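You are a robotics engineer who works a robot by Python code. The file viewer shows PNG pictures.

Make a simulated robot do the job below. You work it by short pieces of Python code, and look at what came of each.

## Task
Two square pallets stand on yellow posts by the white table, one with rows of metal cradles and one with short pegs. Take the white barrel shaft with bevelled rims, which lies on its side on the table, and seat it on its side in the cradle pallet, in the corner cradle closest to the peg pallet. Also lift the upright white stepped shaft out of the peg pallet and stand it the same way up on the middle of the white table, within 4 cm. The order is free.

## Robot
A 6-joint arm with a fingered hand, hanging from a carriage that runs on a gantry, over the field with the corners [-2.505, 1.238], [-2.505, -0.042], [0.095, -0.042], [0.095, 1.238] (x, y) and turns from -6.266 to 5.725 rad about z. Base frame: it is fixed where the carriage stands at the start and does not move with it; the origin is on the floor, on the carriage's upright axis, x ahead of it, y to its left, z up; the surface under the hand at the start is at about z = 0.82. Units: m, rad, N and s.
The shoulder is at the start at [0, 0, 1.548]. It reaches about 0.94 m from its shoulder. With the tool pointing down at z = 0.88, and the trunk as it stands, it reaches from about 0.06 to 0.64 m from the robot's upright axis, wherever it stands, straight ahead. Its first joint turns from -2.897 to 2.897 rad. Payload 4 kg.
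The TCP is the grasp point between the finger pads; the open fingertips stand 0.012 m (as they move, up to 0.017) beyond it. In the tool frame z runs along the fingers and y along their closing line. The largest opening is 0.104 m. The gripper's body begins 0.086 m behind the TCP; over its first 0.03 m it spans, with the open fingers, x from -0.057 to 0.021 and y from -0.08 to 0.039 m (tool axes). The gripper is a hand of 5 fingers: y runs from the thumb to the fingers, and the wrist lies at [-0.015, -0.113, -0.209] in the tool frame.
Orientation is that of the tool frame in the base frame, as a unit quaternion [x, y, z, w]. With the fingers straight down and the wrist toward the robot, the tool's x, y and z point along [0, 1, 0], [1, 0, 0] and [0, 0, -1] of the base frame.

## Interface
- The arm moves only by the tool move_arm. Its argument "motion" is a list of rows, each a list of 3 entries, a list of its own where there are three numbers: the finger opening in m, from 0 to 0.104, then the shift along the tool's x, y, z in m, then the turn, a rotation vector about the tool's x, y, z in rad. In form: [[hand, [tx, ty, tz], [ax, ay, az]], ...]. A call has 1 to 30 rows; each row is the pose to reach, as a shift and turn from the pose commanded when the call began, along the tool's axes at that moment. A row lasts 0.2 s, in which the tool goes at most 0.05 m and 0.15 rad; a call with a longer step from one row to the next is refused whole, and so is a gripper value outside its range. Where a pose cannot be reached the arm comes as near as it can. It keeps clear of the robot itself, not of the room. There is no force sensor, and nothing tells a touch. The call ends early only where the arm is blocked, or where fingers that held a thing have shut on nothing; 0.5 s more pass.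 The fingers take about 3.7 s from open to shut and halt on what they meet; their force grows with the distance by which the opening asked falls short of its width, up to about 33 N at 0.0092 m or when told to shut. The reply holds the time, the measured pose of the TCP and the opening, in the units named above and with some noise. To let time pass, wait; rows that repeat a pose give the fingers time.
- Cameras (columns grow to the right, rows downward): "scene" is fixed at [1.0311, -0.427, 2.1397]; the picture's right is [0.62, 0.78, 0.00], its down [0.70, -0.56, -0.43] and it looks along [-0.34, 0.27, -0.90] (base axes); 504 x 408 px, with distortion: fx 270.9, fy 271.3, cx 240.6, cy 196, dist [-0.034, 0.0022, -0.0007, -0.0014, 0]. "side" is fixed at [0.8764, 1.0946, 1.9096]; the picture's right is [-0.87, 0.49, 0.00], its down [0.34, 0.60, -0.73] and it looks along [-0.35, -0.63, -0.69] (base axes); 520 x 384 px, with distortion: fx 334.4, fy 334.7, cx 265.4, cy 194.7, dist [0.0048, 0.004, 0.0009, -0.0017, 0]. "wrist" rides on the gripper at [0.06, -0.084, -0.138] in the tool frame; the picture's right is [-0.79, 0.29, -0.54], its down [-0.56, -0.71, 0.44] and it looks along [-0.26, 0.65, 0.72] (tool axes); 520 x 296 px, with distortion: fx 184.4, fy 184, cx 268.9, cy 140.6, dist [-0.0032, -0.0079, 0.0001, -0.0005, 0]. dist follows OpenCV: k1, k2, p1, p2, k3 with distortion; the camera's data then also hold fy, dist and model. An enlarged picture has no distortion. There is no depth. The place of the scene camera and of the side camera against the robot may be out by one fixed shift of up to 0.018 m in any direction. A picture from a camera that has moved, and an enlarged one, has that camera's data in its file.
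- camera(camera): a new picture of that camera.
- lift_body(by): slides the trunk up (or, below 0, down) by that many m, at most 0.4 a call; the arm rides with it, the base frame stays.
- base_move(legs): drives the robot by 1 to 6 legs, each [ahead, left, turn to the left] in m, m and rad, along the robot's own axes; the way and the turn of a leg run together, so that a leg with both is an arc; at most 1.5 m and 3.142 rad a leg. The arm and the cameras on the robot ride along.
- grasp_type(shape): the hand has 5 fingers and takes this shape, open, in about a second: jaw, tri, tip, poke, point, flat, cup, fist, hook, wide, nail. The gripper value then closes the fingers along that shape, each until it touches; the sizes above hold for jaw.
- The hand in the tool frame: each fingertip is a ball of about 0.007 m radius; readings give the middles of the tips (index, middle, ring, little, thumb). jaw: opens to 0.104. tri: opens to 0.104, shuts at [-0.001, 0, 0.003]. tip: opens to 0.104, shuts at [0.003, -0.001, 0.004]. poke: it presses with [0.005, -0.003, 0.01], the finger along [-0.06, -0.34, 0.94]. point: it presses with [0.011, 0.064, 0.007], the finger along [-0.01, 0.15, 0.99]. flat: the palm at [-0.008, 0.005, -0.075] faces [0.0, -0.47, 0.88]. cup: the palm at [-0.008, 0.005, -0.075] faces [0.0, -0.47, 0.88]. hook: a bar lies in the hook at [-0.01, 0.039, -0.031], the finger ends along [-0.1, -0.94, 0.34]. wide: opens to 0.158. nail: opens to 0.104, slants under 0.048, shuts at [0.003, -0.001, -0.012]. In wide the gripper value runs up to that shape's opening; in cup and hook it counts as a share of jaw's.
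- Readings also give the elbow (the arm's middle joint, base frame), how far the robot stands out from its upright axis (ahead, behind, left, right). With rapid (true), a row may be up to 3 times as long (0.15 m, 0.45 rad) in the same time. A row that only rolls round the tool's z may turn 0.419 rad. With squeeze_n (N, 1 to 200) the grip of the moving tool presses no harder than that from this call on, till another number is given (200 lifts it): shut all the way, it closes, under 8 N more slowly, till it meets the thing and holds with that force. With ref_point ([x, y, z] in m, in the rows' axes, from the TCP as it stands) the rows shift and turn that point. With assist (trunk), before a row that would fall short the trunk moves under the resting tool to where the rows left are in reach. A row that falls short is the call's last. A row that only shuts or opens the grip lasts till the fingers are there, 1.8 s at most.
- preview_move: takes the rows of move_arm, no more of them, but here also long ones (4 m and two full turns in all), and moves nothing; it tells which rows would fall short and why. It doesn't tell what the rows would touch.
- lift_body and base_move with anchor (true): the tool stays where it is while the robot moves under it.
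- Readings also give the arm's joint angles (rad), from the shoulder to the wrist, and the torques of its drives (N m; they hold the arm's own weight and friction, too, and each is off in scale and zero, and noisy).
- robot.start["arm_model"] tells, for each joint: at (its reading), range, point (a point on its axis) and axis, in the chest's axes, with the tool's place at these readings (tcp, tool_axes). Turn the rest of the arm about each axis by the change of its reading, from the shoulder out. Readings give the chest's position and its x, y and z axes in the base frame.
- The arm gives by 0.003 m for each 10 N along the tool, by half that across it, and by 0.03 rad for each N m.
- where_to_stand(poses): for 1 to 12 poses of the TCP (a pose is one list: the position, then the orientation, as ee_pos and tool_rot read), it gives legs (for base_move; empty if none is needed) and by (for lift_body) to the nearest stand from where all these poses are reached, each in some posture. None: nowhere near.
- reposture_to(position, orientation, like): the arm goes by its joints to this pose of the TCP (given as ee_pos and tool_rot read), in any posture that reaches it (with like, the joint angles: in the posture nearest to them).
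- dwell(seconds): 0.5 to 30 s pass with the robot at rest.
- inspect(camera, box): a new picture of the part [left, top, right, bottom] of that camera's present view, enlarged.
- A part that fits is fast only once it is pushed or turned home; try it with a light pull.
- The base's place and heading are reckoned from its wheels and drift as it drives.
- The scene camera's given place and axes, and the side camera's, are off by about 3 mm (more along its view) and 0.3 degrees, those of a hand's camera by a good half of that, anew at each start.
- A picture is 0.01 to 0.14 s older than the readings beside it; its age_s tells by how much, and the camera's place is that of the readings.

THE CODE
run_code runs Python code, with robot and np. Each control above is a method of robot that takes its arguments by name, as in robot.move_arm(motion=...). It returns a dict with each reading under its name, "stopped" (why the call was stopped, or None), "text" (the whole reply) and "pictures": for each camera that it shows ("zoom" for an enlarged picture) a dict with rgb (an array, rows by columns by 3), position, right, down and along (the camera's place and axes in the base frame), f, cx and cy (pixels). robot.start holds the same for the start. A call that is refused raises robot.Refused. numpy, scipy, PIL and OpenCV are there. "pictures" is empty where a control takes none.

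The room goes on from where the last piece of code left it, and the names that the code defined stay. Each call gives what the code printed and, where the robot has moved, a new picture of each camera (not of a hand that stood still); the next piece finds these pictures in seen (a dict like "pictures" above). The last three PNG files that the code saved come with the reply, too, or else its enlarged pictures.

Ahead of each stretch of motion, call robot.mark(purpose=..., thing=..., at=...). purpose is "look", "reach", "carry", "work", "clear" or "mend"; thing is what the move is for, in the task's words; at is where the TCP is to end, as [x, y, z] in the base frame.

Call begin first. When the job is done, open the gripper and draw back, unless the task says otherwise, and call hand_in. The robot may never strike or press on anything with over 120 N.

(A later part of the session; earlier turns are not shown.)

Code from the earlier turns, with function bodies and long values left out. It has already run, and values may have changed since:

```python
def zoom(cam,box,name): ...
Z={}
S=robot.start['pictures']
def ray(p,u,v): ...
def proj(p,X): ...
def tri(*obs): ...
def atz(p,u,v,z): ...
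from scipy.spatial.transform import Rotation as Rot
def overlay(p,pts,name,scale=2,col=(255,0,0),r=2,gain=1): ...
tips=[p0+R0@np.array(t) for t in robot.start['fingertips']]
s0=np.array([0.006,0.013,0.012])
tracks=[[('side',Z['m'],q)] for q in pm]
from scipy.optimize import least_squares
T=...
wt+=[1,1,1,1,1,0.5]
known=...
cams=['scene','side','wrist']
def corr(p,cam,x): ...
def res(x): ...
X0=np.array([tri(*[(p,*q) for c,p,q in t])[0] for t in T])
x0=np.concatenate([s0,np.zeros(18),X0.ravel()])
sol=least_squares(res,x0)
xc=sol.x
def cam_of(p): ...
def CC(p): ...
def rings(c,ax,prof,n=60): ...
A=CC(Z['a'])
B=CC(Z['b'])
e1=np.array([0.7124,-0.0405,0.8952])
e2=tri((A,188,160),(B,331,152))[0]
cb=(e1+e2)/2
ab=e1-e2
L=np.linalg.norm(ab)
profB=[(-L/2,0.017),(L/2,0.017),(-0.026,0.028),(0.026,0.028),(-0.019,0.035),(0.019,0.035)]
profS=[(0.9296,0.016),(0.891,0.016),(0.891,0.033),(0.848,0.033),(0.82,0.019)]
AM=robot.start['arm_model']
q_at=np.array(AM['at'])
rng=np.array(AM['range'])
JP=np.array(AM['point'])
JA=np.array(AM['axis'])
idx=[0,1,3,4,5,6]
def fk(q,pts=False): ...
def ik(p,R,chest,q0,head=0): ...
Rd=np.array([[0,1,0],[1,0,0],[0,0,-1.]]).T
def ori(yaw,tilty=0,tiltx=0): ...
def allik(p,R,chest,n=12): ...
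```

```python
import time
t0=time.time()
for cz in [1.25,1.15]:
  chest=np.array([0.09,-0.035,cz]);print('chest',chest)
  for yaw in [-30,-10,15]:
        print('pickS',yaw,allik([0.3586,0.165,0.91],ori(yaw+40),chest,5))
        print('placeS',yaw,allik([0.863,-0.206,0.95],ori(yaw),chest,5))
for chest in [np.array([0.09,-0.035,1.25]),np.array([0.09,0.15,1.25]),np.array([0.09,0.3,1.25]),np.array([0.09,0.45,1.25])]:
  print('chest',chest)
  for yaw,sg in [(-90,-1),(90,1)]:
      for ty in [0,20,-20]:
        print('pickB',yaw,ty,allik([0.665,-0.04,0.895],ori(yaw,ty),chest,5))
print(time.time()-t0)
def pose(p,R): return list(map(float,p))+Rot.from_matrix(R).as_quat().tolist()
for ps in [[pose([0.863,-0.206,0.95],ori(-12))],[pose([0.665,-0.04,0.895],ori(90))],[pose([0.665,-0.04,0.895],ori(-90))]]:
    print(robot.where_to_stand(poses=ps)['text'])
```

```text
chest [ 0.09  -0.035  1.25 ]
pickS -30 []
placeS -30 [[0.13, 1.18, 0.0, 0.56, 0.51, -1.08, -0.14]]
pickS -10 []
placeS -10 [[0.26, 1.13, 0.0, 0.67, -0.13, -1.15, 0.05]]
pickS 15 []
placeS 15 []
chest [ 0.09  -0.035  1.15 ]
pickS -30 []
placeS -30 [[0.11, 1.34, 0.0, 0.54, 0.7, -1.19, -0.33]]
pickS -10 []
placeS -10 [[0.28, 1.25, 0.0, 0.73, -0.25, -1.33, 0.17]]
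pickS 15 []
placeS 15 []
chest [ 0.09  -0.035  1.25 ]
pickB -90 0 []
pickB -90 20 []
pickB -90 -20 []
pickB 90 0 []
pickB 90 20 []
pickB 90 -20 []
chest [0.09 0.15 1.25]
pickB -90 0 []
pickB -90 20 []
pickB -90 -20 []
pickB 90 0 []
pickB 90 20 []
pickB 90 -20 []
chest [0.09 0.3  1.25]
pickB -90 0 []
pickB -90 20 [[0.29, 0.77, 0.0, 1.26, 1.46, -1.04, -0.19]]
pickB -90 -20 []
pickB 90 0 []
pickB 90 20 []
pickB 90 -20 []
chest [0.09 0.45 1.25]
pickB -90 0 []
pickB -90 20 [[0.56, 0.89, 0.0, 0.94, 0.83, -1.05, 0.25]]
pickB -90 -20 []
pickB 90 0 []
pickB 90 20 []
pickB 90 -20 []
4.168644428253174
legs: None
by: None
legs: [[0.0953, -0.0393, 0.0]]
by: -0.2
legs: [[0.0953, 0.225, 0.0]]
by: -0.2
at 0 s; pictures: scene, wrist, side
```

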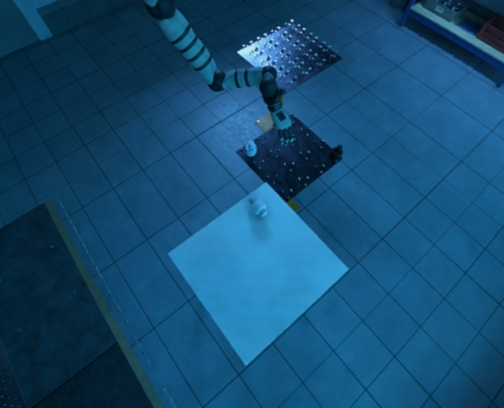

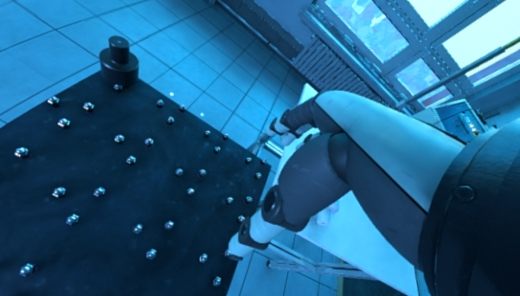

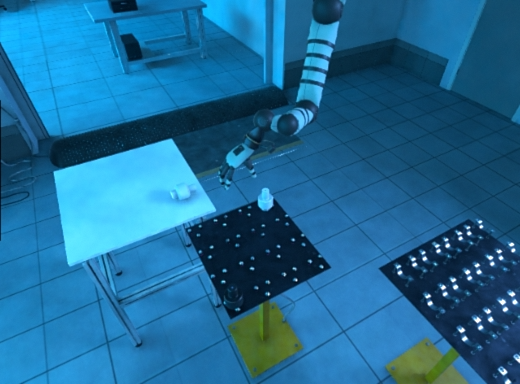

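```python
for cz in [1.28,1.32,1.36,1.42,1.5]:
  chest=np.array([0.09,-0.035,cz]);print('chest',chest)
  for ty,tx in [(0,0),(-20,0),(-30,0),(-20,15),(-20,-15)]:
    print(' B',ty,tx,allik([0.665,-0.04,0.895],ori(90,ty,tx),chest,4),allik([0.665,-0.04,0.97],ori(90,ty,tx),chest,4),'| place',allik([0.0645,0.729,0.867],ori(90,ty,tx),chest,4))
  for tx in [0,15,30,-15]:
    print(' S',tx,allik([0.863,-0.206,0.95],ori(-12,0,tx),chest,4))
print(ori(0,0,15))
```

```text
chest [ 0.09  -0.035  1.28 ]
 B 0 0 [] [] | place [[-1.59, 0.93, 0.0, 0.72, 0.02, -1.01, -0.0]]
 B -20 0 [] [] | place [[-1.76, 1.06, 0.0, 0.44, 0.57, -0.79, -0.48]]
 B -30 0 [] [] | place []
 B -20 15 [[-0.02, 0.63, 0.0, 1.51, 1.08, -2.0, -2.6]] [] | place []
 B -20 -15 [] [] | place [[-1.75, 0.76, 0.0, 0.94, 0.48, -0.73, -0.5]]
 S 0 [[0.25, 1.1, 0.0, 0.63, -0.05, -1.09, 0.01]]
 S 15 []
 S 30 []
 S -15 [[0.25, 0.85, 0.0, 1.02, -0.06, -0.97, 0.02]]
chest [ 0.09  -0.035  1.32 ]
 B 0 0 [] [] | place [[-1.59, 0.96, 0.0, 0.54, 0.02, -0.86, 0.0]]
 B -20 0 [] [] | place []
 B -30 0 [] [] | place []
 B -20 15 [[-0.03, 0.64, 0.0, 1.36, 1.38, -1.95, -2.91]] [] | place []
 B -20 -15 [] [] | place [[-1.74, 0.76, 0.0, 0.8, 0.43, -0.61, -0.43]]
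 S 0 [[0.25, 1.11, 0.0, 0.49, -0.04, -0.96, 0.0]]
 S 15 []
 S 30 []
 S -15 [[0.25, 0.83, 0.0, 0.94, -0.05, -0.86, 0.01]]
chest [ 0.09  -0.035  1.36 ]
 B 0 0 [] [] | place []
 B -20 0 [] [] | place []
 B -30 0 [] [] | place []
 B -20 15 [] [[-0.02, 0.62, 0.0, 1.5, 1.11, -1.99, -2.63]] | place []
 B -20 -15 [] [] | place [[-1.74, 0.8, 0.0, 0.6, 0.39, -0.46, -0.35]]
 S 0 []
 S 15 []
 S 30 []
 S -15 [[0.25, 0.83, 0.0, 0.83, -0.04, -0.75, 0.0]]
chest [ 0.09  -0.035  1.42 ]
 B 0 0 [] [] | place []
 B -20 0 [[0.37, 0.7, 0.0, 0.78, -1.41, -0.84, -0.68]] [] | place []
 B -30 0 [[0.4, 0.56, 0.0, 1.01, -1.38, -0.76, -0.76]] [] | place []
 B -20 15 [[0.27, 0.59, 0.0, 1.09, -1.31, -1.09, -0.57]] [] | place []
 B -20 -15 [] [] | place []
 S 0 []
 S 15 []
 S 30 []
 S -15 [[0.25, 0.88, 0.0, 0.54, -0.03, -0.51, -0.01]]
chest [ 0.09  -0.035  1.5  ]
 B 0 0 [] [] | place []
 B -20 0 [[0.35, 0.76, 0.0, 0.36, -1.06, -0.71, -1.16]] [[0.37, 0.7, 0.0, 0.76, -1.4, -0.84, -0.7]] | place []
 B -30 0 [[0.38, 0.58, 0.0, 0.68, -1.11, -0.66, -1.16]] [[0.39, 0.56, 0.0, 1.0, -1.36, -0.76, -0.79]] | place []
 B -20 15 [[0.24, 0.54, 0.0, 0.89, -0.91, -0.98, -1.0]] [[0.26, 0.58, 0.0, 1.08, -1.29, -1.09, -0.6]] | place []
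 B -20 -15 [] [] | place []
 S 0 []
 S 15 []
 S 30 []
 S -15 []
[[ 0.      0.9659 -0.2588]
 [ 1.      0.      0.    ]
 [ 0.     -0.2588 -0.9659]]
at 0 s; pictures: none, as the robot has not moved
```

```python
from scipy.spatial.transform import Slerp
cmd={'p':np.array([0.5025,0.2329,1.096]),'R':Rd.copy(),'g':0.104}
def rows_from(poses,base=None):
    b=base or cmd
    return [[float(g),(b['R'].T@(np.array(p)-b['p'])).tolist(),Rot.from_matrix(b['R'].T@R).as_rotvec().tolist()] for p,R,g in poses]
def bez(P,t):
    P=[np.array(p,float) for p in P]
    while len(P)>1:P=[(1-t)*a+t*b for a,b in zip(P[:-1],P[1:])]
    return P[0]
def sm(x): x=np.clip(x,0,1);return x*x*(3-2*x)
def path(ctrl,R1,g1,n,rot=(0,0.8),grip=(0,0.7),base=None):
    b=base or cmd
    P=[b['p']]+list(ctrl);ts=np.linspace(0,1,400);C=np.array([bez(P,t) for t in ts])
    s=np.r_[0,np.cumsum(np.linalg.norm(np.diff(C,axis=0),axis=1))]
    sl=Slerp([0,1],Rot.from_matrix([b['R'],R1]));out=[]
    for k in range(1,n+1):
        u=k/n;d=sm(u)*s[-1]
        p=np.array([np.interp(d,s,C[:,i]) for i in range(3)])
        out.append((p,sl(sm((u-rot[0])/(rot[1]-rot[0]))).as_matrix(),b['g']+(g1-b['g'])*np.clip((u-grip[0])/(grip[1]-grip[0]),0,1)))
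    return out
def show(r):
    global last
    last=r
    for k in ['stopped','t','ee_pos','tool_rot','gripper_width','fingertips','joint angles','joint torques','chest position','robot x, y, heading']:print(k,r.get(k))
    print('err',np.array(r['ee_pos'])-cmd['p'],Rot.from_matrix(Rot.from_quat(r['tool_rot']).as_matrix()@cmd['R'].T).as_rotvec())
def go(poses,**kw):
    r=robot.move_arm(motion=rows_from(poses),**kw)
    cmd['p'],cmd['R'],cmd['g']=np.array(poses[-1][0]),poses[-1][1],poses[-1][2]
    show(r)
    if r['stopped']:print(r['text'])
    return r
def check(poses,chest,q0):
    q=np.array(q0,float)
    for p,R,g in poses:
        q,e=ik(p,R,np.array(chest),q);print(p.round(3),round(g,3),q[idx].round(2),round(e,4))
    return q
pS=np.array([0.3586,0.1650,0.915]);RS=ori(15)
pS=pS+RS@np.array([0.001,0,0])
robot.mark(purpose='reach',thing='white stepped shaft',at=pS.tolist())
r=robot.grasp_type(shape='tri');show(r)
P1=path([[pS[0],pS[1],1.07],[pS[0],pS[1],1.03],pS],RS,0.062,14)
q=check(P1,[0,0,1.548],r['joint angles'])
print(robot.preview_move(motion=rows_from(P1))['text'])
print(robot.preview_move(motion=rows_from([(pS+[0,0,0.1],RS,0.1),([0.773,-0.171,1.22],ori(-12),0.1),([0.773,-0.171,1.19],ori(-12),0.1)]))['text'])
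Z['l2']=zoom('side',[205,135,275,195],'l2');Z['k2']=zoom('scene',[262,100,312,150],'k2')
```

```text
stopped None
t 0.9
ee_pos [0.5032, 0.2321, 1.0965]
tool_rot [0.707, 0.707, 0.0, 0.0]
gripper_width 0.104
fingertips [[0.011, 0.0587, 0.0035], [-0.0103, 0.0595, 0.0037], [-0.0255, -0.0068, -0.0504], [-0.0421, -0.01, -0.0549], [0.0003, -0.0594, 0.0023]]
joint angles [-0.684, 0.435, 0.0, 1.602, 1.421, -1.175, -0.831]
joint torques [-0.11, 17.41, -0.94, 7.45, -1.0, 0.62, -0.05]
chest position [0.0013, 0.0001, 1.5482]
robot x, y, heading [0.0026, 0.0007, -0.004]
err [ 0.0007 -0.0008  0.0005] [0. 0. 0.]
[0.499 0.231 1.095] 0.1 [-0.69  0.42  1.62  1.43 -1.18 -0.85] 0.0
[0.489 0.226 1.093] 0.095 [-0.69  0.4   1.66  1.46 -1.19 -0.89] 0.0
[0.473 0.219 1.09 ] 0.091 [-0.69  0.35  1.73  1.47 -1.2  -0.92] 0.002
[0.453 0.21  1.085] 0.087 [-0.7   0.28  1.81  1.47 -1.21 -0.94] 0.0037
[0.43  0.199 1.077] 0.083 [-0.71  0.21  1.89  1.47 -1.22 -0.96] 0.0035
[0.406 0.188 1.066] 0.078 [-0.72  0.13  1.96  1.46 -1.23 -0.97] 0.0
[0.384 0.178 1.049] 0.074 [-0.72  0.    2.02  1.21 -1.24 -0.75] 0.0
[0.369 0.171 1.024] 0.07 [-0.67 -0.12  2.03  0.82 -1.2  -0.41] 0.0
[0.362 0.168 0.997] 0.065 [-0.6  -0.18  1.98  0.53 -1.13 -0.19] 0.0
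[0.359 0.166 0.971] 0.062 [-0.55 -0.21  1.92  0.37 -1.06 -0.08] 0.0
[0.358 0.166 0.948] 0.062 [-0.53 -0.21  1.85  0.3  -0.99 -0.03] 0.0
[0.358 0.166 0.931] 0.062 [-0.52 -0.21  1.8   0.27 -0.94 -0.01] 0.0
[0.358 0.166 0.919] 0.062 [-0.52 -0.21  1.76  0.25 -0.91  0.01] 0.0
[0.358 0.166 0.915] 0.062 [-0.52 -0.21  1.74  0.25 -0.89  0.01] 0.0
would fall short: row 4, 5 (row 4: joint 4 at its end (1 is at the shoulder); short by 0.023 m and 0.035 rad; another posture of the arm reaches the last pose; with assist the robot looks for a place from which the rows are in reach)
fingertips at the last pose, as now bent (base frame): [[0.411, 0.192, 0.912], [0.418, 0.172, 0.911], [0.358, 0.139, 0.965], [0.359, 0.123, 0.97], [0.301, 0.151, 0.913]]
every row is in reach
fingertips at the last pose, as now bent (base frame): [[0.832, -0.172, 1.187], [0.829, -0.193, 1.186], [0.761, -0.195, 1.24], [0.754, -0.21, 1.245], [0.715, -0.159, 1.188]]
l2 (385, 520, 3) {'position': array([0.8764, 1.0946, 1.9096]), 'right': array([-0.8734,  0.487 ,  0.    ]), 'down': array([ 0.3352,  0.6011, -0.7254]), 'along': array([-0.3533, -0.6336, -0.6883]), 'f': 2147.1, 'cx': 422.6, 'cy': 383.0, 'age_s': 0.085}
k2 (408, 504, 3) {'position': array([ 1.0311, -0.427 ,  2.1397]), 'right': array([0.6227, 0.7824, 0.    ]), 'down': array([ 0.7049, -0.561 , -0.434 ]), 'along': array([-0.3396,  0.2703, -0.9009]), 'f': 2189.1, 'cx': -125.8, 'cy': 779.7, 'age_s': 0.063}
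at 1 s; pictures: scene, wrist, side, l2.png, k2.png
```

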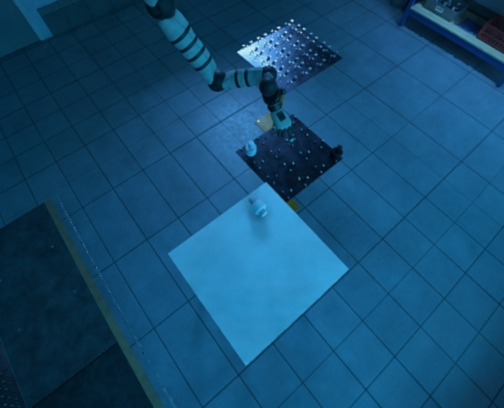

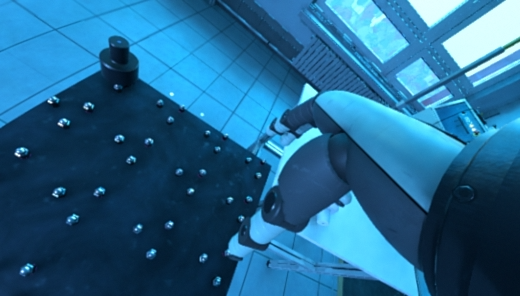

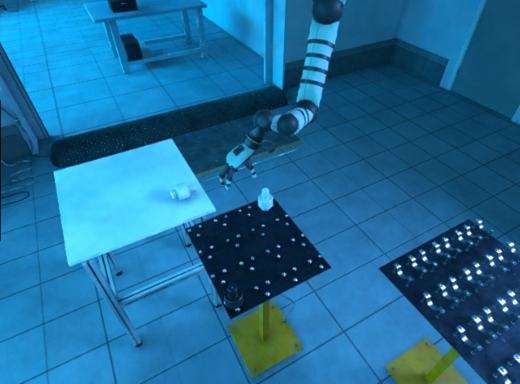

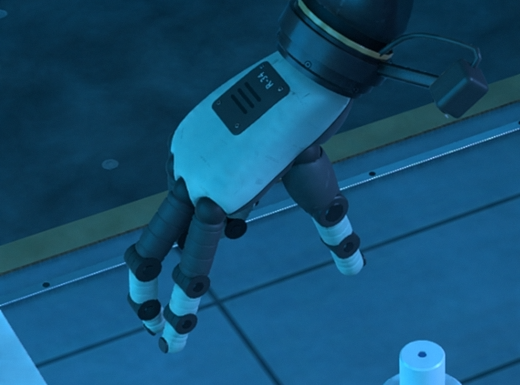

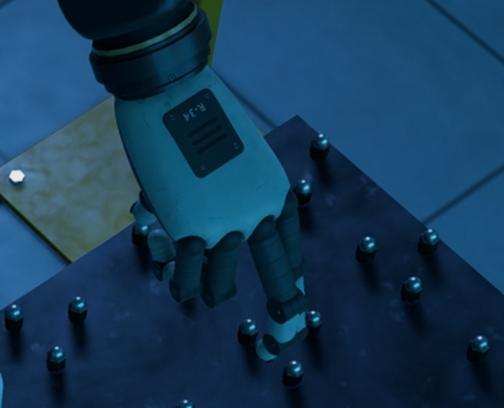

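```python
RS=ori(20);pS=np.array([0.3586,0.1650,0.916])+RS@np.array([0.001,0,0])
P1=path([[pS[0]+0.01,pS[1]+0.003,1.03],[pS[0],pS[1],1.01],pS],RS,0.062,14,rot=(0,0.6))
q=check(P1,[0,0,1.548],last['joint angles'])
t=robot.preview_move(motion=rows_from(P1))['text'];print(t)
if 'every row' in t:
    robot.mark(purpose='reach',thing='white stepped shaft',at=pS.tolist())
    go(P1)
    Z['c2']=zoom('side',[235,165,300,220],'c2');Z['i2']=zoom('scene',[225,118,280,168],'i2');Z['w']=zoom('wrist',[130,110,390,296],'w')
```

```text
[0.499 0.231 1.094] 0.1 [-0.68  0.42  1.62  1.41 -1.18 -0.84] 0.0
[0.49  0.227 1.09 ] 0.095 [-0.68  0.38  1.66  1.39 -1.2  -0.85] 0.0
[0.477 0.221 1.083] 0.091 [-0.67  0.32  1.73  1.33 -1.23 -0.84] 0.0
[0.46  0.213 1.074] 0.087 [-0.66  0.24  1.8   1.22 -1.26 -0.79] 0.0
[0.44  0.203 1.063] 0.083 [-0.64  0.14  1.88  1.02 -1.28 -0.67] 0.0
[0.418 0.193 1.05 ] 0.078 [-0.59  0.03  1.95  0.71 -1.29 -0.44] 0.0
[0.397 0.183 1.034] 0.074 [-0.52 -0.07  1.99  0.39 -1.26 -0.21] 0.0
[0.379 0.175 1.015] 0.07 [-0.47 -0.15  2.    0.2  -1.2  -0.09] 0.0
[0.367 0.169 0.992] 0.065 [-0.45 -0.19  1.97  0.15 -1.13 -0.05] 0.0
[0.361 0.167 0.968] 0.062 [-0.45 -0.21  1.91  0.12 -1.05 -0.03] 0.0
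[0.359 0.166 0.947] 0.062 [-0.44 -0.22  1.85  0.1  -0.99 -0.01] 0.0
[0.358 0.166 0.931] 0.062 [-0.44 -0.22  1.8   0.09 -0.94 -0.  ] 0.0
[0.358 0.166 0.92 ] 0.062 [-0.44 -0.21  1.76  0.09 -0.91  0.  ] 0.0
[0.358 0.166 0.916] 0.062 [-0.44 -0.21  1.75  0.09 -0.89  0.  ] 0.0
every row is in reach
fingertips at the last pose, as now bent (base frame): [[0.409, 0.196, 0.913], [0.417, 0.177, 0.912], [0.361, 0.139, 0.966], [0.363, 0.123, 0.971], [0.303, 0.146, 0.914]]
stopped None
t 4.1
ee_pos [0.358, 0.166, 0.9161]
tool_rot [0.573, 0.82, -0.001, 0.001]
gripper_width 0.0641
fingertips [[0.0086, 0.0398, 0.0048], [-0.0092, 0.0385, 0.0042], [-0.0253, -0.0067, -0.0555], [-0.0414, -0.0098, -0.0623], [0.0004, -0.0396, 0.0028]]
joint angles [-0.442, -0.209, 0.0, 1.751, 0.091, -0.895, 0.0]
joint torques [-0.38, 6.4, -0.99, 9.0, -0.02, 0.95, -0.11]
chest position [0.0013, 0.0001, 1.5482]
robot x, y, heading [0.0026, 0.0007, -0.004]
err [-0.0003  0.0001  0.0001] [-0.0028 -0.0005  0.0019]
c2 (385, 520, 3) {'position': array([0.8764, 1.0946, 1.9096]), 'right': array([-0.8734,  0.487 ,  0.    ]), 'down': array([ 0.3352,  0.6011, -0.7254]), 'along': array([-0.3533, -0.6336, -0.6883]), 'f': 2343.7, 'cx': 245.1, 'cy': 208.1, 'age_s': 0.071}
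i2 (408, 504, 3) {'position': array([ 1.0311, -0.427 ,  2.1397]), 'right': array([0.6227, 0.7824, 0.    ]), 'down': array([ 0.7049, -0.561 , -0.434 ]), 'along': array([-0.3396,  0.2703, -0.9009]), 'f': 2204.6, 'cx': 154.4, 'cy': 636.0, 'age_s': 0.116}
w (295, 520, 3) {'position': array([0.2594, 0.1934, 1.0546]), 'right': array([ 0.5414, -0.639 ,  0.5464]), 'down': array([-0.4691, -0.7689, -0.4344]), 'along': array([ 0.6978, -0.0212, -0.716 ]), 'f': 287.8, 'cx': 274.1, 'cy': 47.9, 'age_s': 0.022}
at 4 s; pictures: scene, wrist, side, c2.png, i2.png, w.png
```

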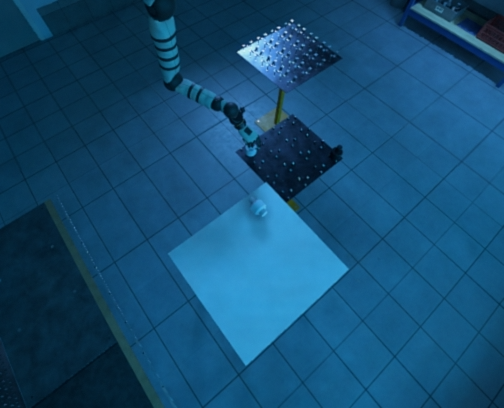

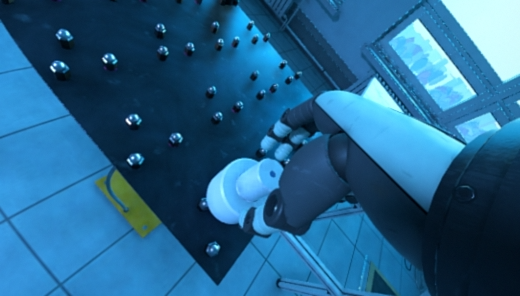

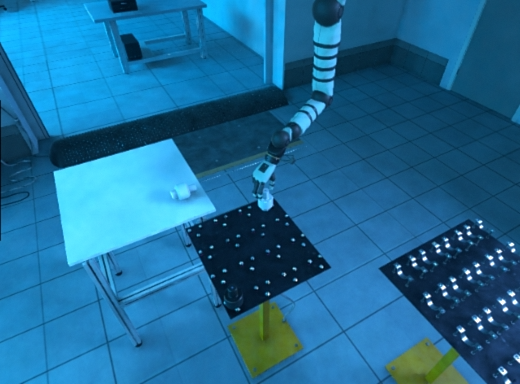

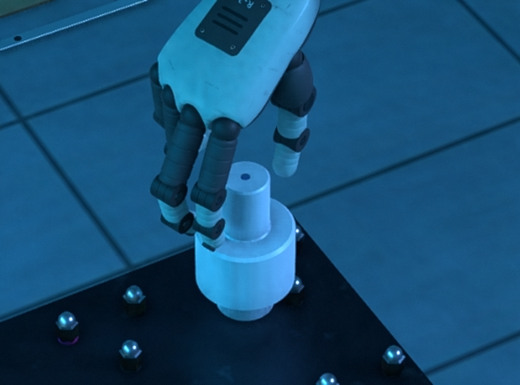

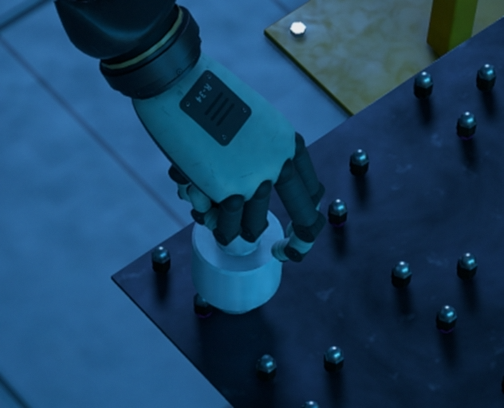

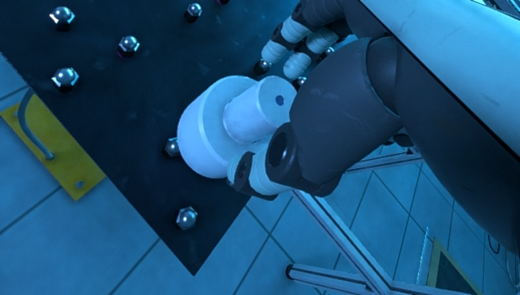

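```python
print(atz(Z['w'],280,100,0.9296), tri((Z['w'],280,100),(CC(Z['c2']),245.5,177),(CC(Z['i']),237.5,147)))
def tipsw(r):
    R=Rot.from_quat(r['tool_rot']).as_matrix();return [np.array(r['ee_pos'])+R@np.array(t) for t in r['fingertips']]
overlay(CC(Z['c2']),tipsw(last),'c2');overlay(CC(Z['i2']),tipsw(last),'i2')
profS=[(0.9296,0.0155),(0.889,0.0155),(0.888,0.032),(0.848,0.032),(0.82,0.018)]
overlay(Z['w'],list(rings([0.3586,0.1653,0],[0,0,1],profS))+tipsw(last),'w',r=1)
```

```text
[0.359  0.1657 0.9296] (array([0.3586, 0.1656, 0.9297]), [0.0003, 0.0001, 0.0003])
at 4 s; pictures: c2.png, i2.png, w.png
```

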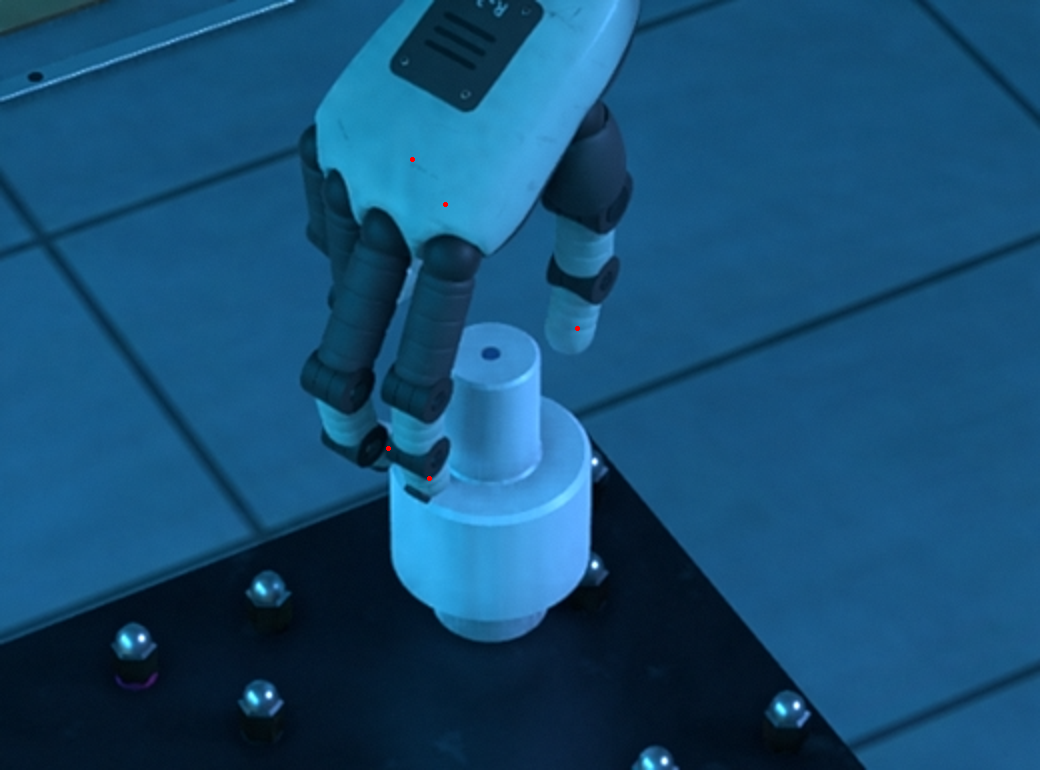

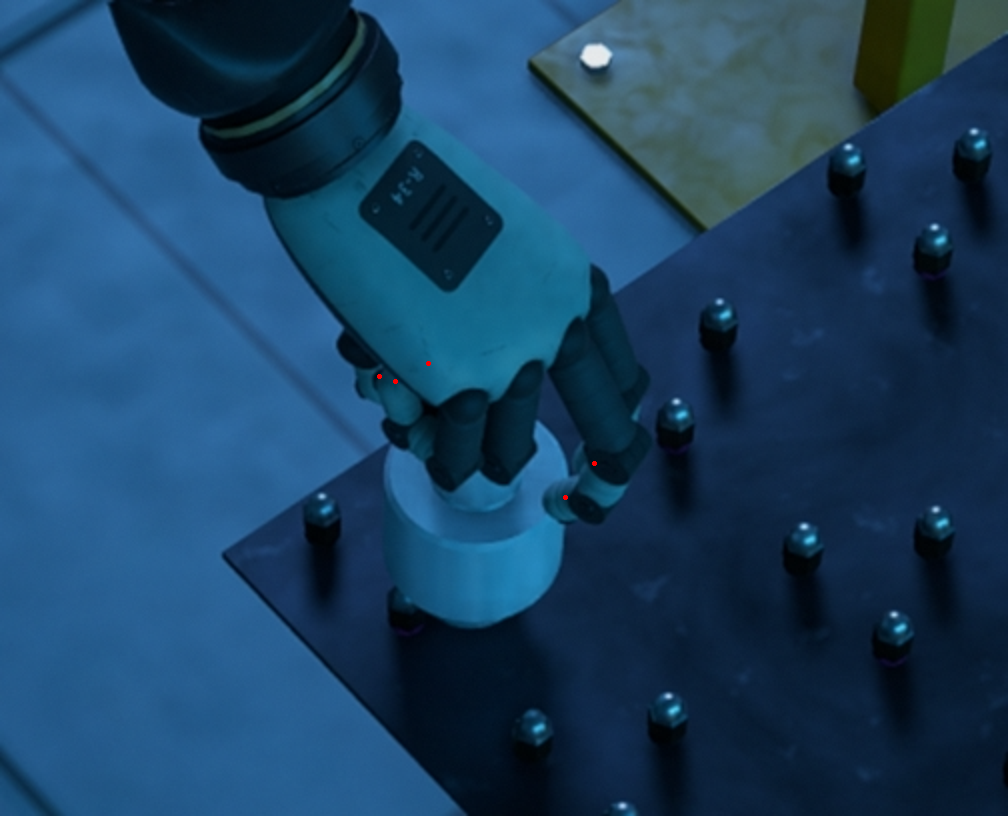

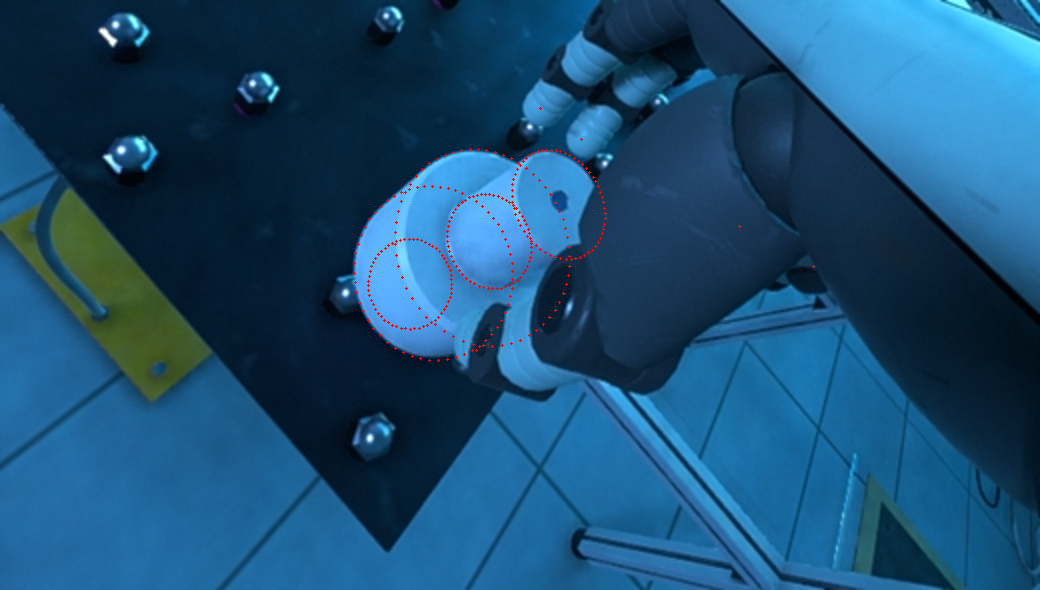

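```python
r=go([(cmd['p'],cmd['R'],0.0)],squeeze_n=25)
Z['c2']=zoom('side',[235,165,300,220],'c2');Z['w']=zoom('wrist',[130,110,390,296],'w')
overlay(Z['w'],list(rings([0.3586,0.1656,0],[0,0,1],profS))+tipsw(last),'w',r=1)
overlay(CC(Z['c2']),list(rings([0.3586,0.1656,0],[0,0,1],profS))+tipsw(last),'c2',r=1)
```

```text
stopped None
t 6.4
ee_pos [0.3578, 0.1661, 0.9161]
tool_rot [0.573, 0.82, -0.001, 0.001]
gripper_width 0.0183
fingertips [[0.0076, 0.018, 0.0043], [-0.0101, 0.016, 0.0038], [-0.0261, -0.0063, -0.0598], [-0.0415, -0.0093, -0.0649], [-0.0001, -0.0209, 0.0023]]
joint angles [-0.442, -0.209, 0.0, 1.751, 0.091, -0.895, 0.0]
joint torques [0.31, 6.13, -0.87, 9.32, -0.17, 0.96, -0.06]
chest position [0.0013, 0.0001, 1.5482]
robot x, y, heading [0.0026, 0.0007, -0.004]
err [-0.0005  0.0002  0.0001] [-0.0028 -0.0005  0.0019]
c2 (385, 520, 3) {'position': array([0.8764, 1.0946, 1.9096]), 'right': array([-0.8734,  0.487 ,  0.    ]), 'down': array([ 0.3352,  0.6011, -0.7254]), 'along': array([-0.3533, -0.6336, -0.6883]), 'f': 2343.7, 'cx': 245.1, 'cy': 208.1, 'age_s': 0.095}
w (295, 520, 3) {'position': array([0.2592, 0.1934, 1.0545]), 'right': array([ 0.5413, -0.6389,  0.5465]), 'down': array([-0.4688, -0.7689, -0.4346]), 'along': array([ 0.698 , -0.021 , -0.7158]), 'f': 287.8, 'cx': 274.1, 'cy': 47.9, 'age_s': 0.045}
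at 6 s; pictures: scene, wrist, side, w.png, c2.png
```

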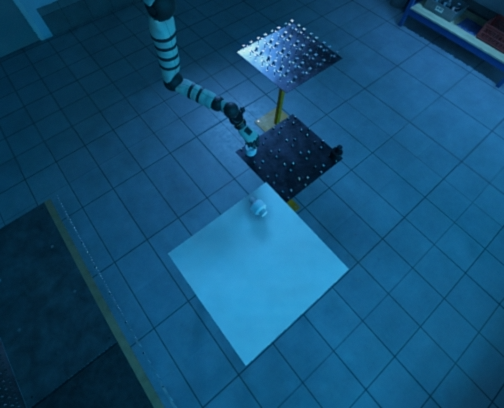

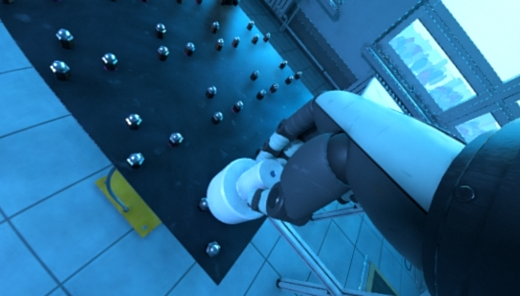

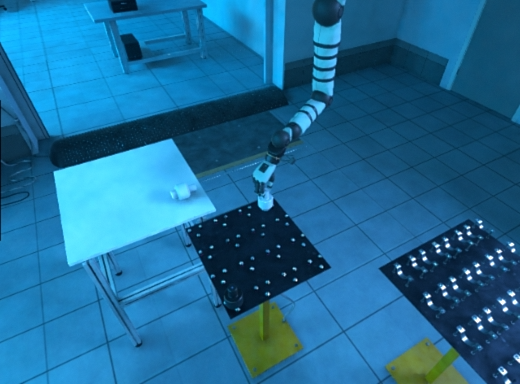

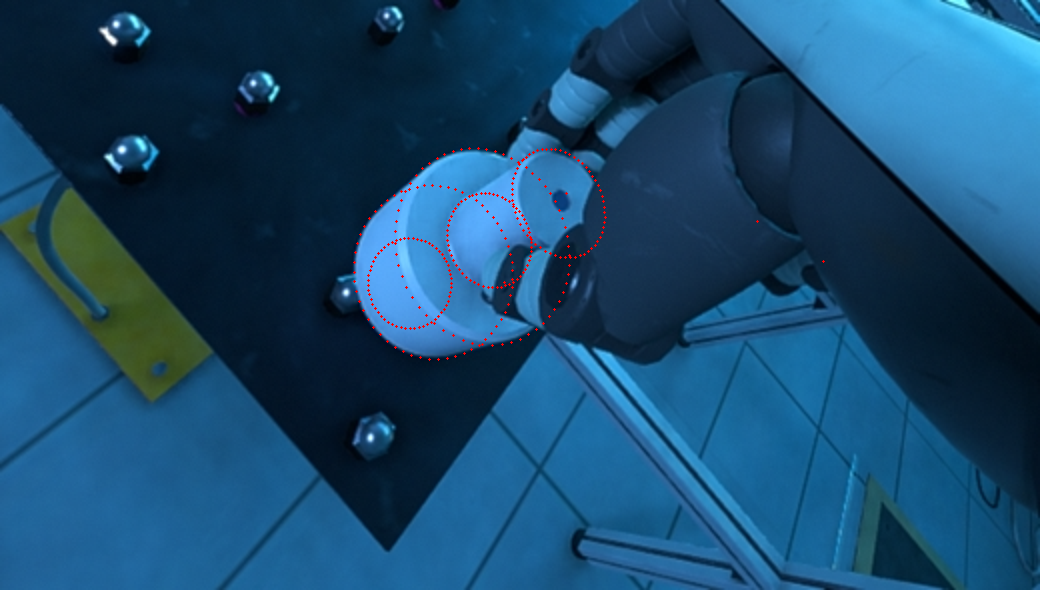

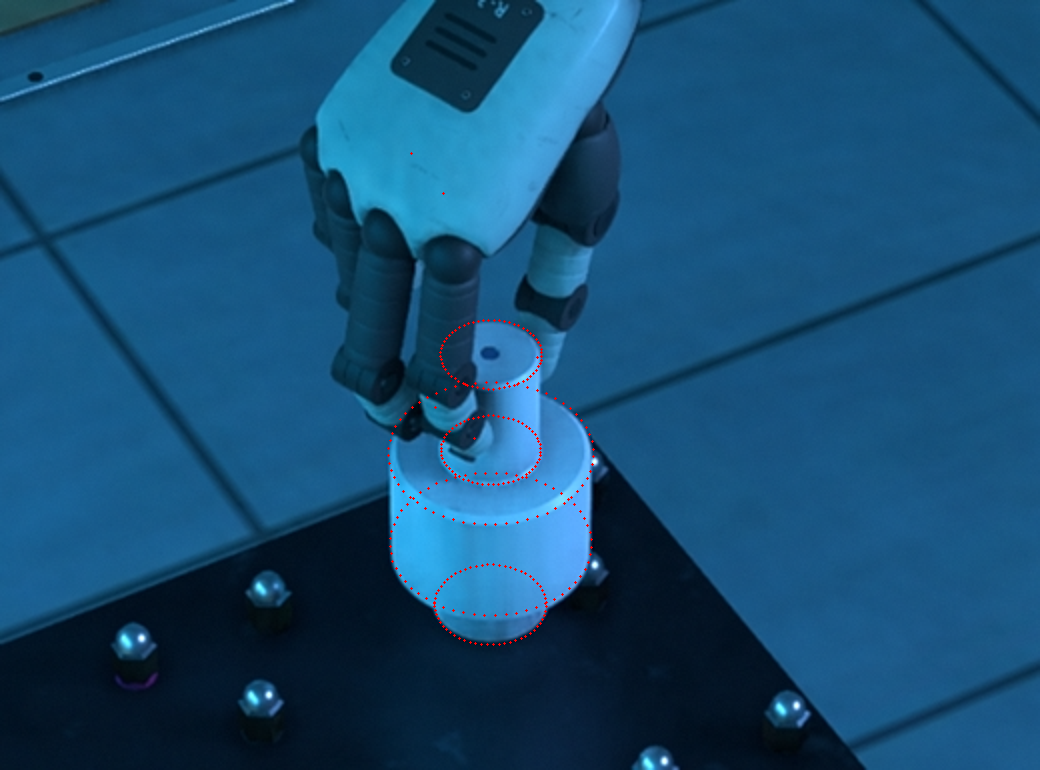

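```python
tc=np.array([0.8625,-0.2075]);zt=0.8597
robot.mark(purpose='carry',thing='white stepped shaft',at=[tc[0],tc[1],0.956])
r=go(path([cmd['p']+[0,0,0.06]],cmd['R'],0.0,6))
Z['c2']=zoom('side',[235,155,300,215],'c2');Z['w']=zoom('wrist',[130,110,390,296],'w')
overlay(Z['w'],list(rings([0.3586,0.1656,0.06],[0,0,1],profS))+tipsw(last),'w',r=1)
overlay(CC(Z['c2']),list(rings([0.3586,0.1656,0.06],[0,0,1],profS))+tipsw(last),'c2',r=1)
```

```text
stopped None
t 8.1
ee_pos [0.356, 0.1656, 0.9757]
tool_rot [0.573, 0.82, -0.001, 0.001]
gripper_width 0.0176
fingertips [[0.0076, 0.018, 0.0043], [-0.0101, 0.016, 0.0038], [-0.0268, -0.0041, -0.0649], [-0.043, -0.0066, -0.0709], [-0.0001, -0.0209, 0.0023]]
joint angles [-0.454, -0.222, 0.0, 1.946, 0.136, -1.079, -0.04]
joint torques [-0.04, 7.55, -0.73, 9.97, -0.12, 1.17, -0.06]
chest position [0.0012, 0.0, 1.5481]
robot x, y, heading [0.0026, 0.0007, -0.004]
err [-0.0023 -0.0003 -0.0003] [-0.0028 -0.0005  0.0019]
c2 (385, 520, 3) {'position': array([0.8764, 1.0946, 1.9096]), 'right': array([-0.8734,  0.487 ,  0.    ]), 'down': array([ 0.3352,  0.6011, -0.7254]), 'along': array([-0.3533, -0.6336, -0.6883]), 'f': 2147.1, 'cx': 246.1, 'cy': 254.8, 'age_s': 0.121}
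w (295, 520, 3) {'position': array([0.2582, 0.1929, 1.1146]), 'right': array([ 0.5422, -0.6402,  0.5442]), 'down': array([-0.4714, -0.7679, -0.4336]), 'along': array([ 0.6955, -0.0214, -0.7182]), 'f': 287.8, 'cx': 274.1, 'cy': 47.9, 'age_s': 0.038}
at 8 s; pictures: scene, wrist, side, w.png, c2.png
```

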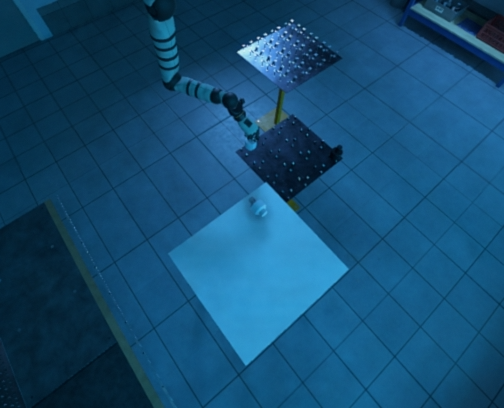

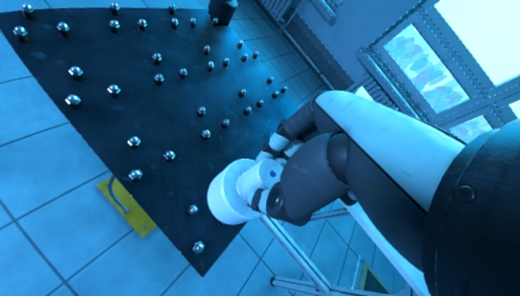

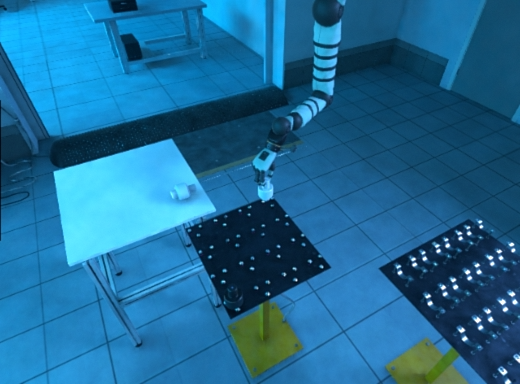

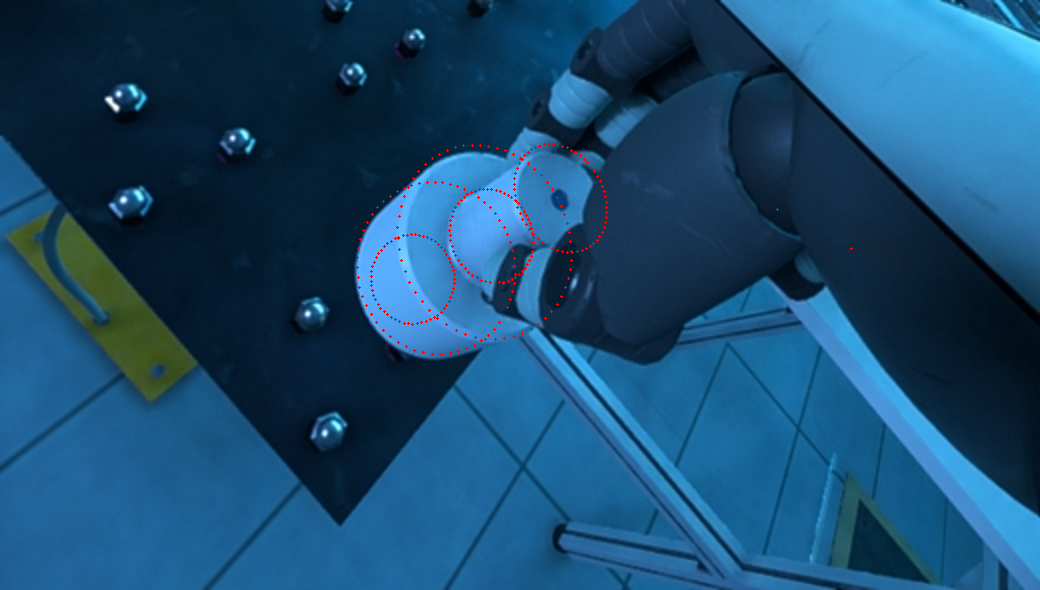

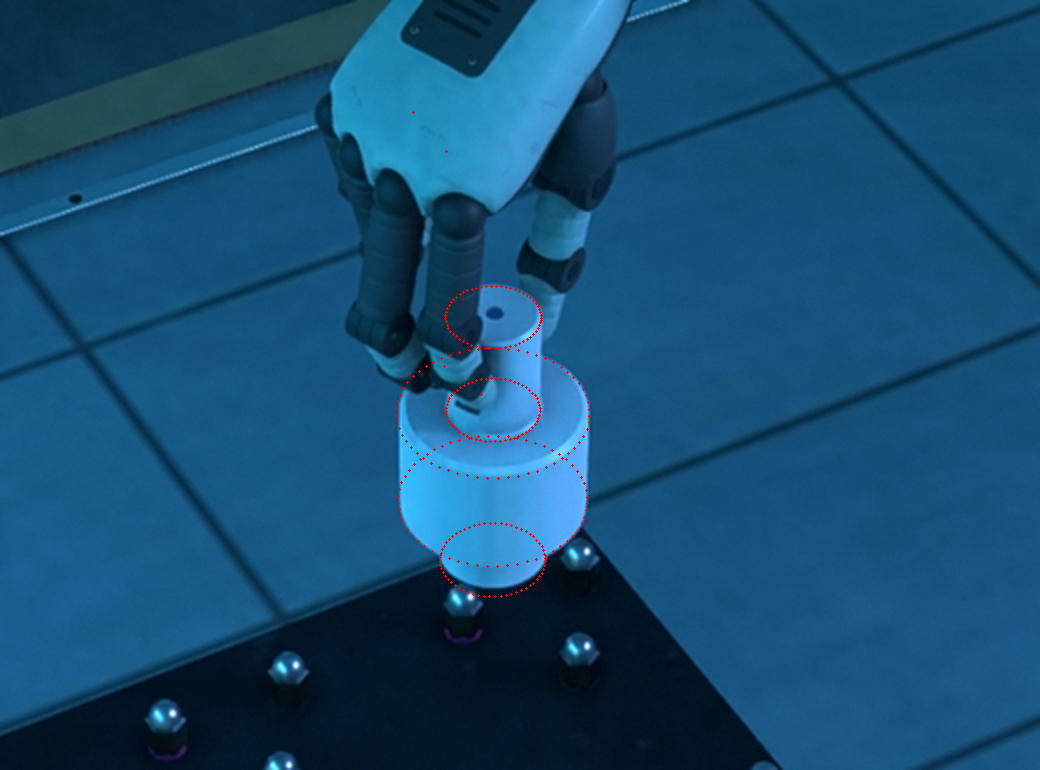

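```python
RT=ori(-12);leg=np.array([0.09,-0.035,0])
pT=np.array([tc[0],tc[1],1.22])-leg
P2=path([[0.37,0.155,1.07],[0.58,-0.02,1.2],pT],RT,0.0,22,rot=(0.1,0.8))
q=check(P2,[0,0,1.548],last['joint angles'])
t=robot.preview_move(motion=rows_from(P2))['text'];print(t)
if 'every row' in t:
    r=go(P2)
    if not r['stopped']:
        r=robot.base_move(legs=[leg.tolist()]);cmd['p']=cmd['p']+leg;show(r);print(r['text'])
```

```text
[0.359 0.165 0.98 ] 0.0 [-0.45 -0.22  1.95  0.13 -1.09 -0.03] 0.0
[0.361 0.163 0.99 ] 0.0 [-0.43 -0.21  1.98  0.12 -1.12 -0.04] 0.0
[0.367 0.158 1.004] 0.0 [-0.4  -0.2   2.01  0.09 -1.17 -0.04] 0.0
[0.377 0.15  1.022] 0.0 [-0.36 -0.18  2.05  0.06 -1.22 -0.03] 0.0
[0.392 0.137 1.041] 0.0 [-0.3  -0.14  2.07  0.   -1.29 -0.  ] 0.0
[0.411 0.122 1.061] 0.0 [-0.22 -0.09  2.09 -0.12 -1.35  0.09] 0.0
[0.432 0.104 1.08 ] 0.0 [-0.04  0.01  2.07 -0.71 -1.41  0.56] 0.0
[0.457 0.083 1.099] 0.0 [-0.27  0.08  2.05  0.65 -1.47 -0.56] 0.0
[0.484 0.061 1.117] 0.0 [-0.15  0.13  2.03  0.3  -1.51 -0.27] 0.0
[0.513 0.037 1.135] 0.0 [-0.07  0.21  1.98  0.19 -1.54 -0.18] 0.0
[0.542 0.013 1.15 ] 0.0 [-0.01  0.3   1.91  0.11 -1.55 -0.11] 0.0
[ 0.573 -0.012  1.165] 0.0 [ 0.04  0.38  1.82  0.04 -1.55 -0.04] 0.0
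[ 0.603 -0.036  1.177] 0.0 [ 0.09  0.47  1.72 -0.06 -1.54  0.06] 0.0
[ 0.632 -0.06   1.188] 0.0 [ 0.17  0.57  1.59 -0.36 -1.51  0.33] 0.0
[ 0.66  -0.083  1.197] 0.0 [ 0.07  0.67  1.45  0.52 -1.46 -0.44] 0.0
[ 0.686 -0.104  1.204] 0.0 [ 0.14  0.73  1.34  0.21 -1.42 -0.17] 0.0
[ 0.71  -0.123  1.21 ] 0.0 [ 0.18  0.81  1.2   0.08 -1.36 -0.06] 0.0
[ 0.731 -0.14   1.214] 0.0 [ 0.21  0.89  1.06  0.   -1.3  -0.  ] 0.0
[ 0.748 -0.153  1.217] 0.0 [ 0.23  0.96  0.91 -0.03 -1.23  0.02] 0.0
[ 0.761 -0.164  1.219] 0.0 [ 0.24  1.03  0.78 -0.05 -1.17  0.02] 0.0
[ 0.77 -0.17  1.22] 0.0 [ 0.25  1.08  0.68 -0.05 -1.11  0.02] 0.0
[ 0.773 -0.172  1.22 ] 0.0 [ 0.25  1.1   0.63 -0.05 -1.09  0.01] 0.0
would fall short: row 9, 10, 11, 12, 13, 15 (row 9: joint 4 at its end (1 is at the shoulder); short by 0.04 m and 0.052 rad; another posture of the arm reaches the last pose; with assist the robot looks for a place from which the rows are in reach)
fingertips at the last pose, as now bent (base frame): [[0.791, -0.169, 1.216], [0.786, -0.186, 1.216], [0.763, -0.198, 1.285], [0.757, -0.213, 1.291], [0.752, -0.168, 1.217]]
at 8 s; pictures: scene, wrist, side
```

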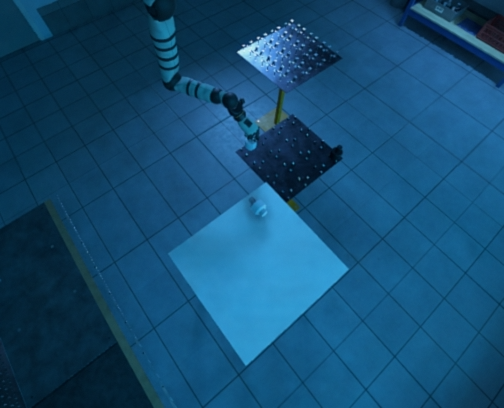

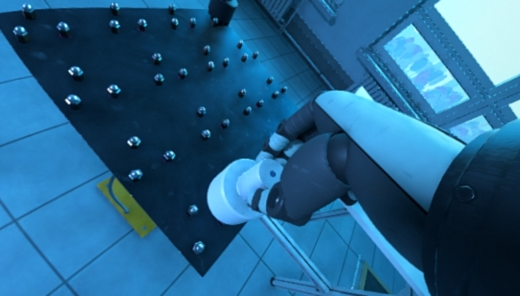

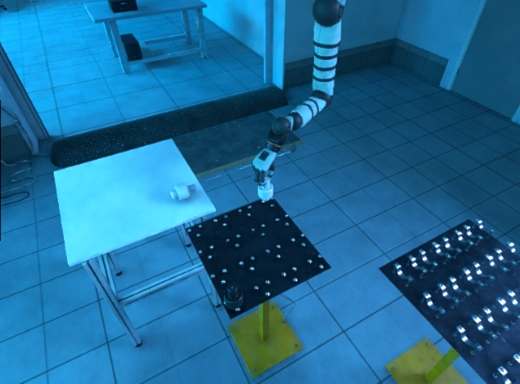

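```python
P2=path([[0.37,0.14,1.03],[0.62,-0.12,1.03],pT],RT,0.0,22)
P2=[(p,ori(np.degrees(np.arctan2(p[1],p[0])-0.015/np.hypot(p[0],p[1]))-2.6*(1-sm((k+1)/6))),g) for k,(p,R,g) in enumerate(P2)]
q=check(P2,[0,0,1.548],last['joint angles'])
t=robot.preview_move(motion=rows_from(P2))['text'];print(t)
```

```text
[0.359 0.164 0.979] 0.0 [-0.44 -0.22  1.95  0.12 -1.09 -0.03] 0.0
[0.364 0.158 0.986] 0.0 [-0.41 -0.21  1.97  0.1  -1.11 -0.03] 0.0
[0.373 0.147 0.994] 0.0 [-0.37 -0.2   1.98  0.07 -1.13 -0.03] 0.0
[0.386 0.131 1.002] 0.0 [-0.31 -0.18  1.99  0.04 -1.16 -0.02] 0.0
[0.404 0.112 1.009] 0.0 [-0.24 -0.15  1.98  0.01 -1.19 -0.01] 0.0
[0.424 0.091 1.017] 0.0 [-0.18 -0.1   1.96 -0.   -1.21  0.  ] 0.0
[0.448 0.067 1.025] 0.0 [-0.12 -0.05  1.93 -0.   -1.24  0.  ] 0.0
[0.474 0.043 1.033] 0.0 [-0.06  0.02  1.89 -0.   -1.26  0.  ] 0.0
[0.501 0.017 1.043] 0.0 [-0.    0.09  1.83 -0.   -1.27  0.  ] 0.0
[ 0.53  -0.009  1.054] 0.0 [ 0.05  0.17  1.76 -0.   -1.29  0.  ] 0.0
[ 0.56  -0.035  1.066] 0.0 [ 0.09  0.26  1.68 -0.   -1.29  0.  ] 0.0
[ 0.59  -0.059  1.079] 0.0 [ 0.13  0.35  1.59 -0.   -1.29  0.  ] 0.0
[ 0.619 -0.082  1.094] 0.0 [ 0.16  0.44  1.49 -0.   -1.29  0.  ] 0.0
[ 0.648 -0.103  1.111] 0.0 [ 0.18  0.54  1.38 -0.   -1.27  0.  ] 0.0
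[ 0.675 -0.121  1.129] 0.0 [ 0.2   0.63  1.27 -0.   -1.26  0.  ] 0.0
[ 0.699 -0.137  1.147] 0.0 [ 0.21  0.73  1.15 -0.   -1.24  0.  ] 0.0
[ 0.721 -0.149  1.165] 0.0 [ 0.22  0.82  1.04 -0.   -1.21  0.  ] 0.0
[ 0.739 -0.158  1.182] 0.0 [ 0.23  0.91  0.92 -0.   -1.18  0.  ] 0.0
[ 0.753 -0.165  1.198] 0.0 [ 0.24  0.98  0.82 -0.   -1.15  0.  ] 0.0
[ 0.764 -0.169  1.209] 0.0 [ 0.24  1.04  0.73 -0.   -1.13  0.  ] 0.0
[ 0.77  -0.172  1.217] 0.0 [ 0.24  1.08  0.67 -0.   -1.1   0.  ] 0.0
[ 0.773 -0.172  1.22 ] 0.0 [ 0.24  1.1   0.64 -0.   -1.1   0.  ] 0.0
every row is in reach
fingertips at the last pose, as now bent (base frame): [[0.791, -0.17, 1.216], [0.786, -0.186, 1.216], [0.762, -0.198, 1.285], [0.756, -0.213, 1.291], [0.752, -0.168, 1.217]]
at 8 s; pictures: scene, wrist, side
```

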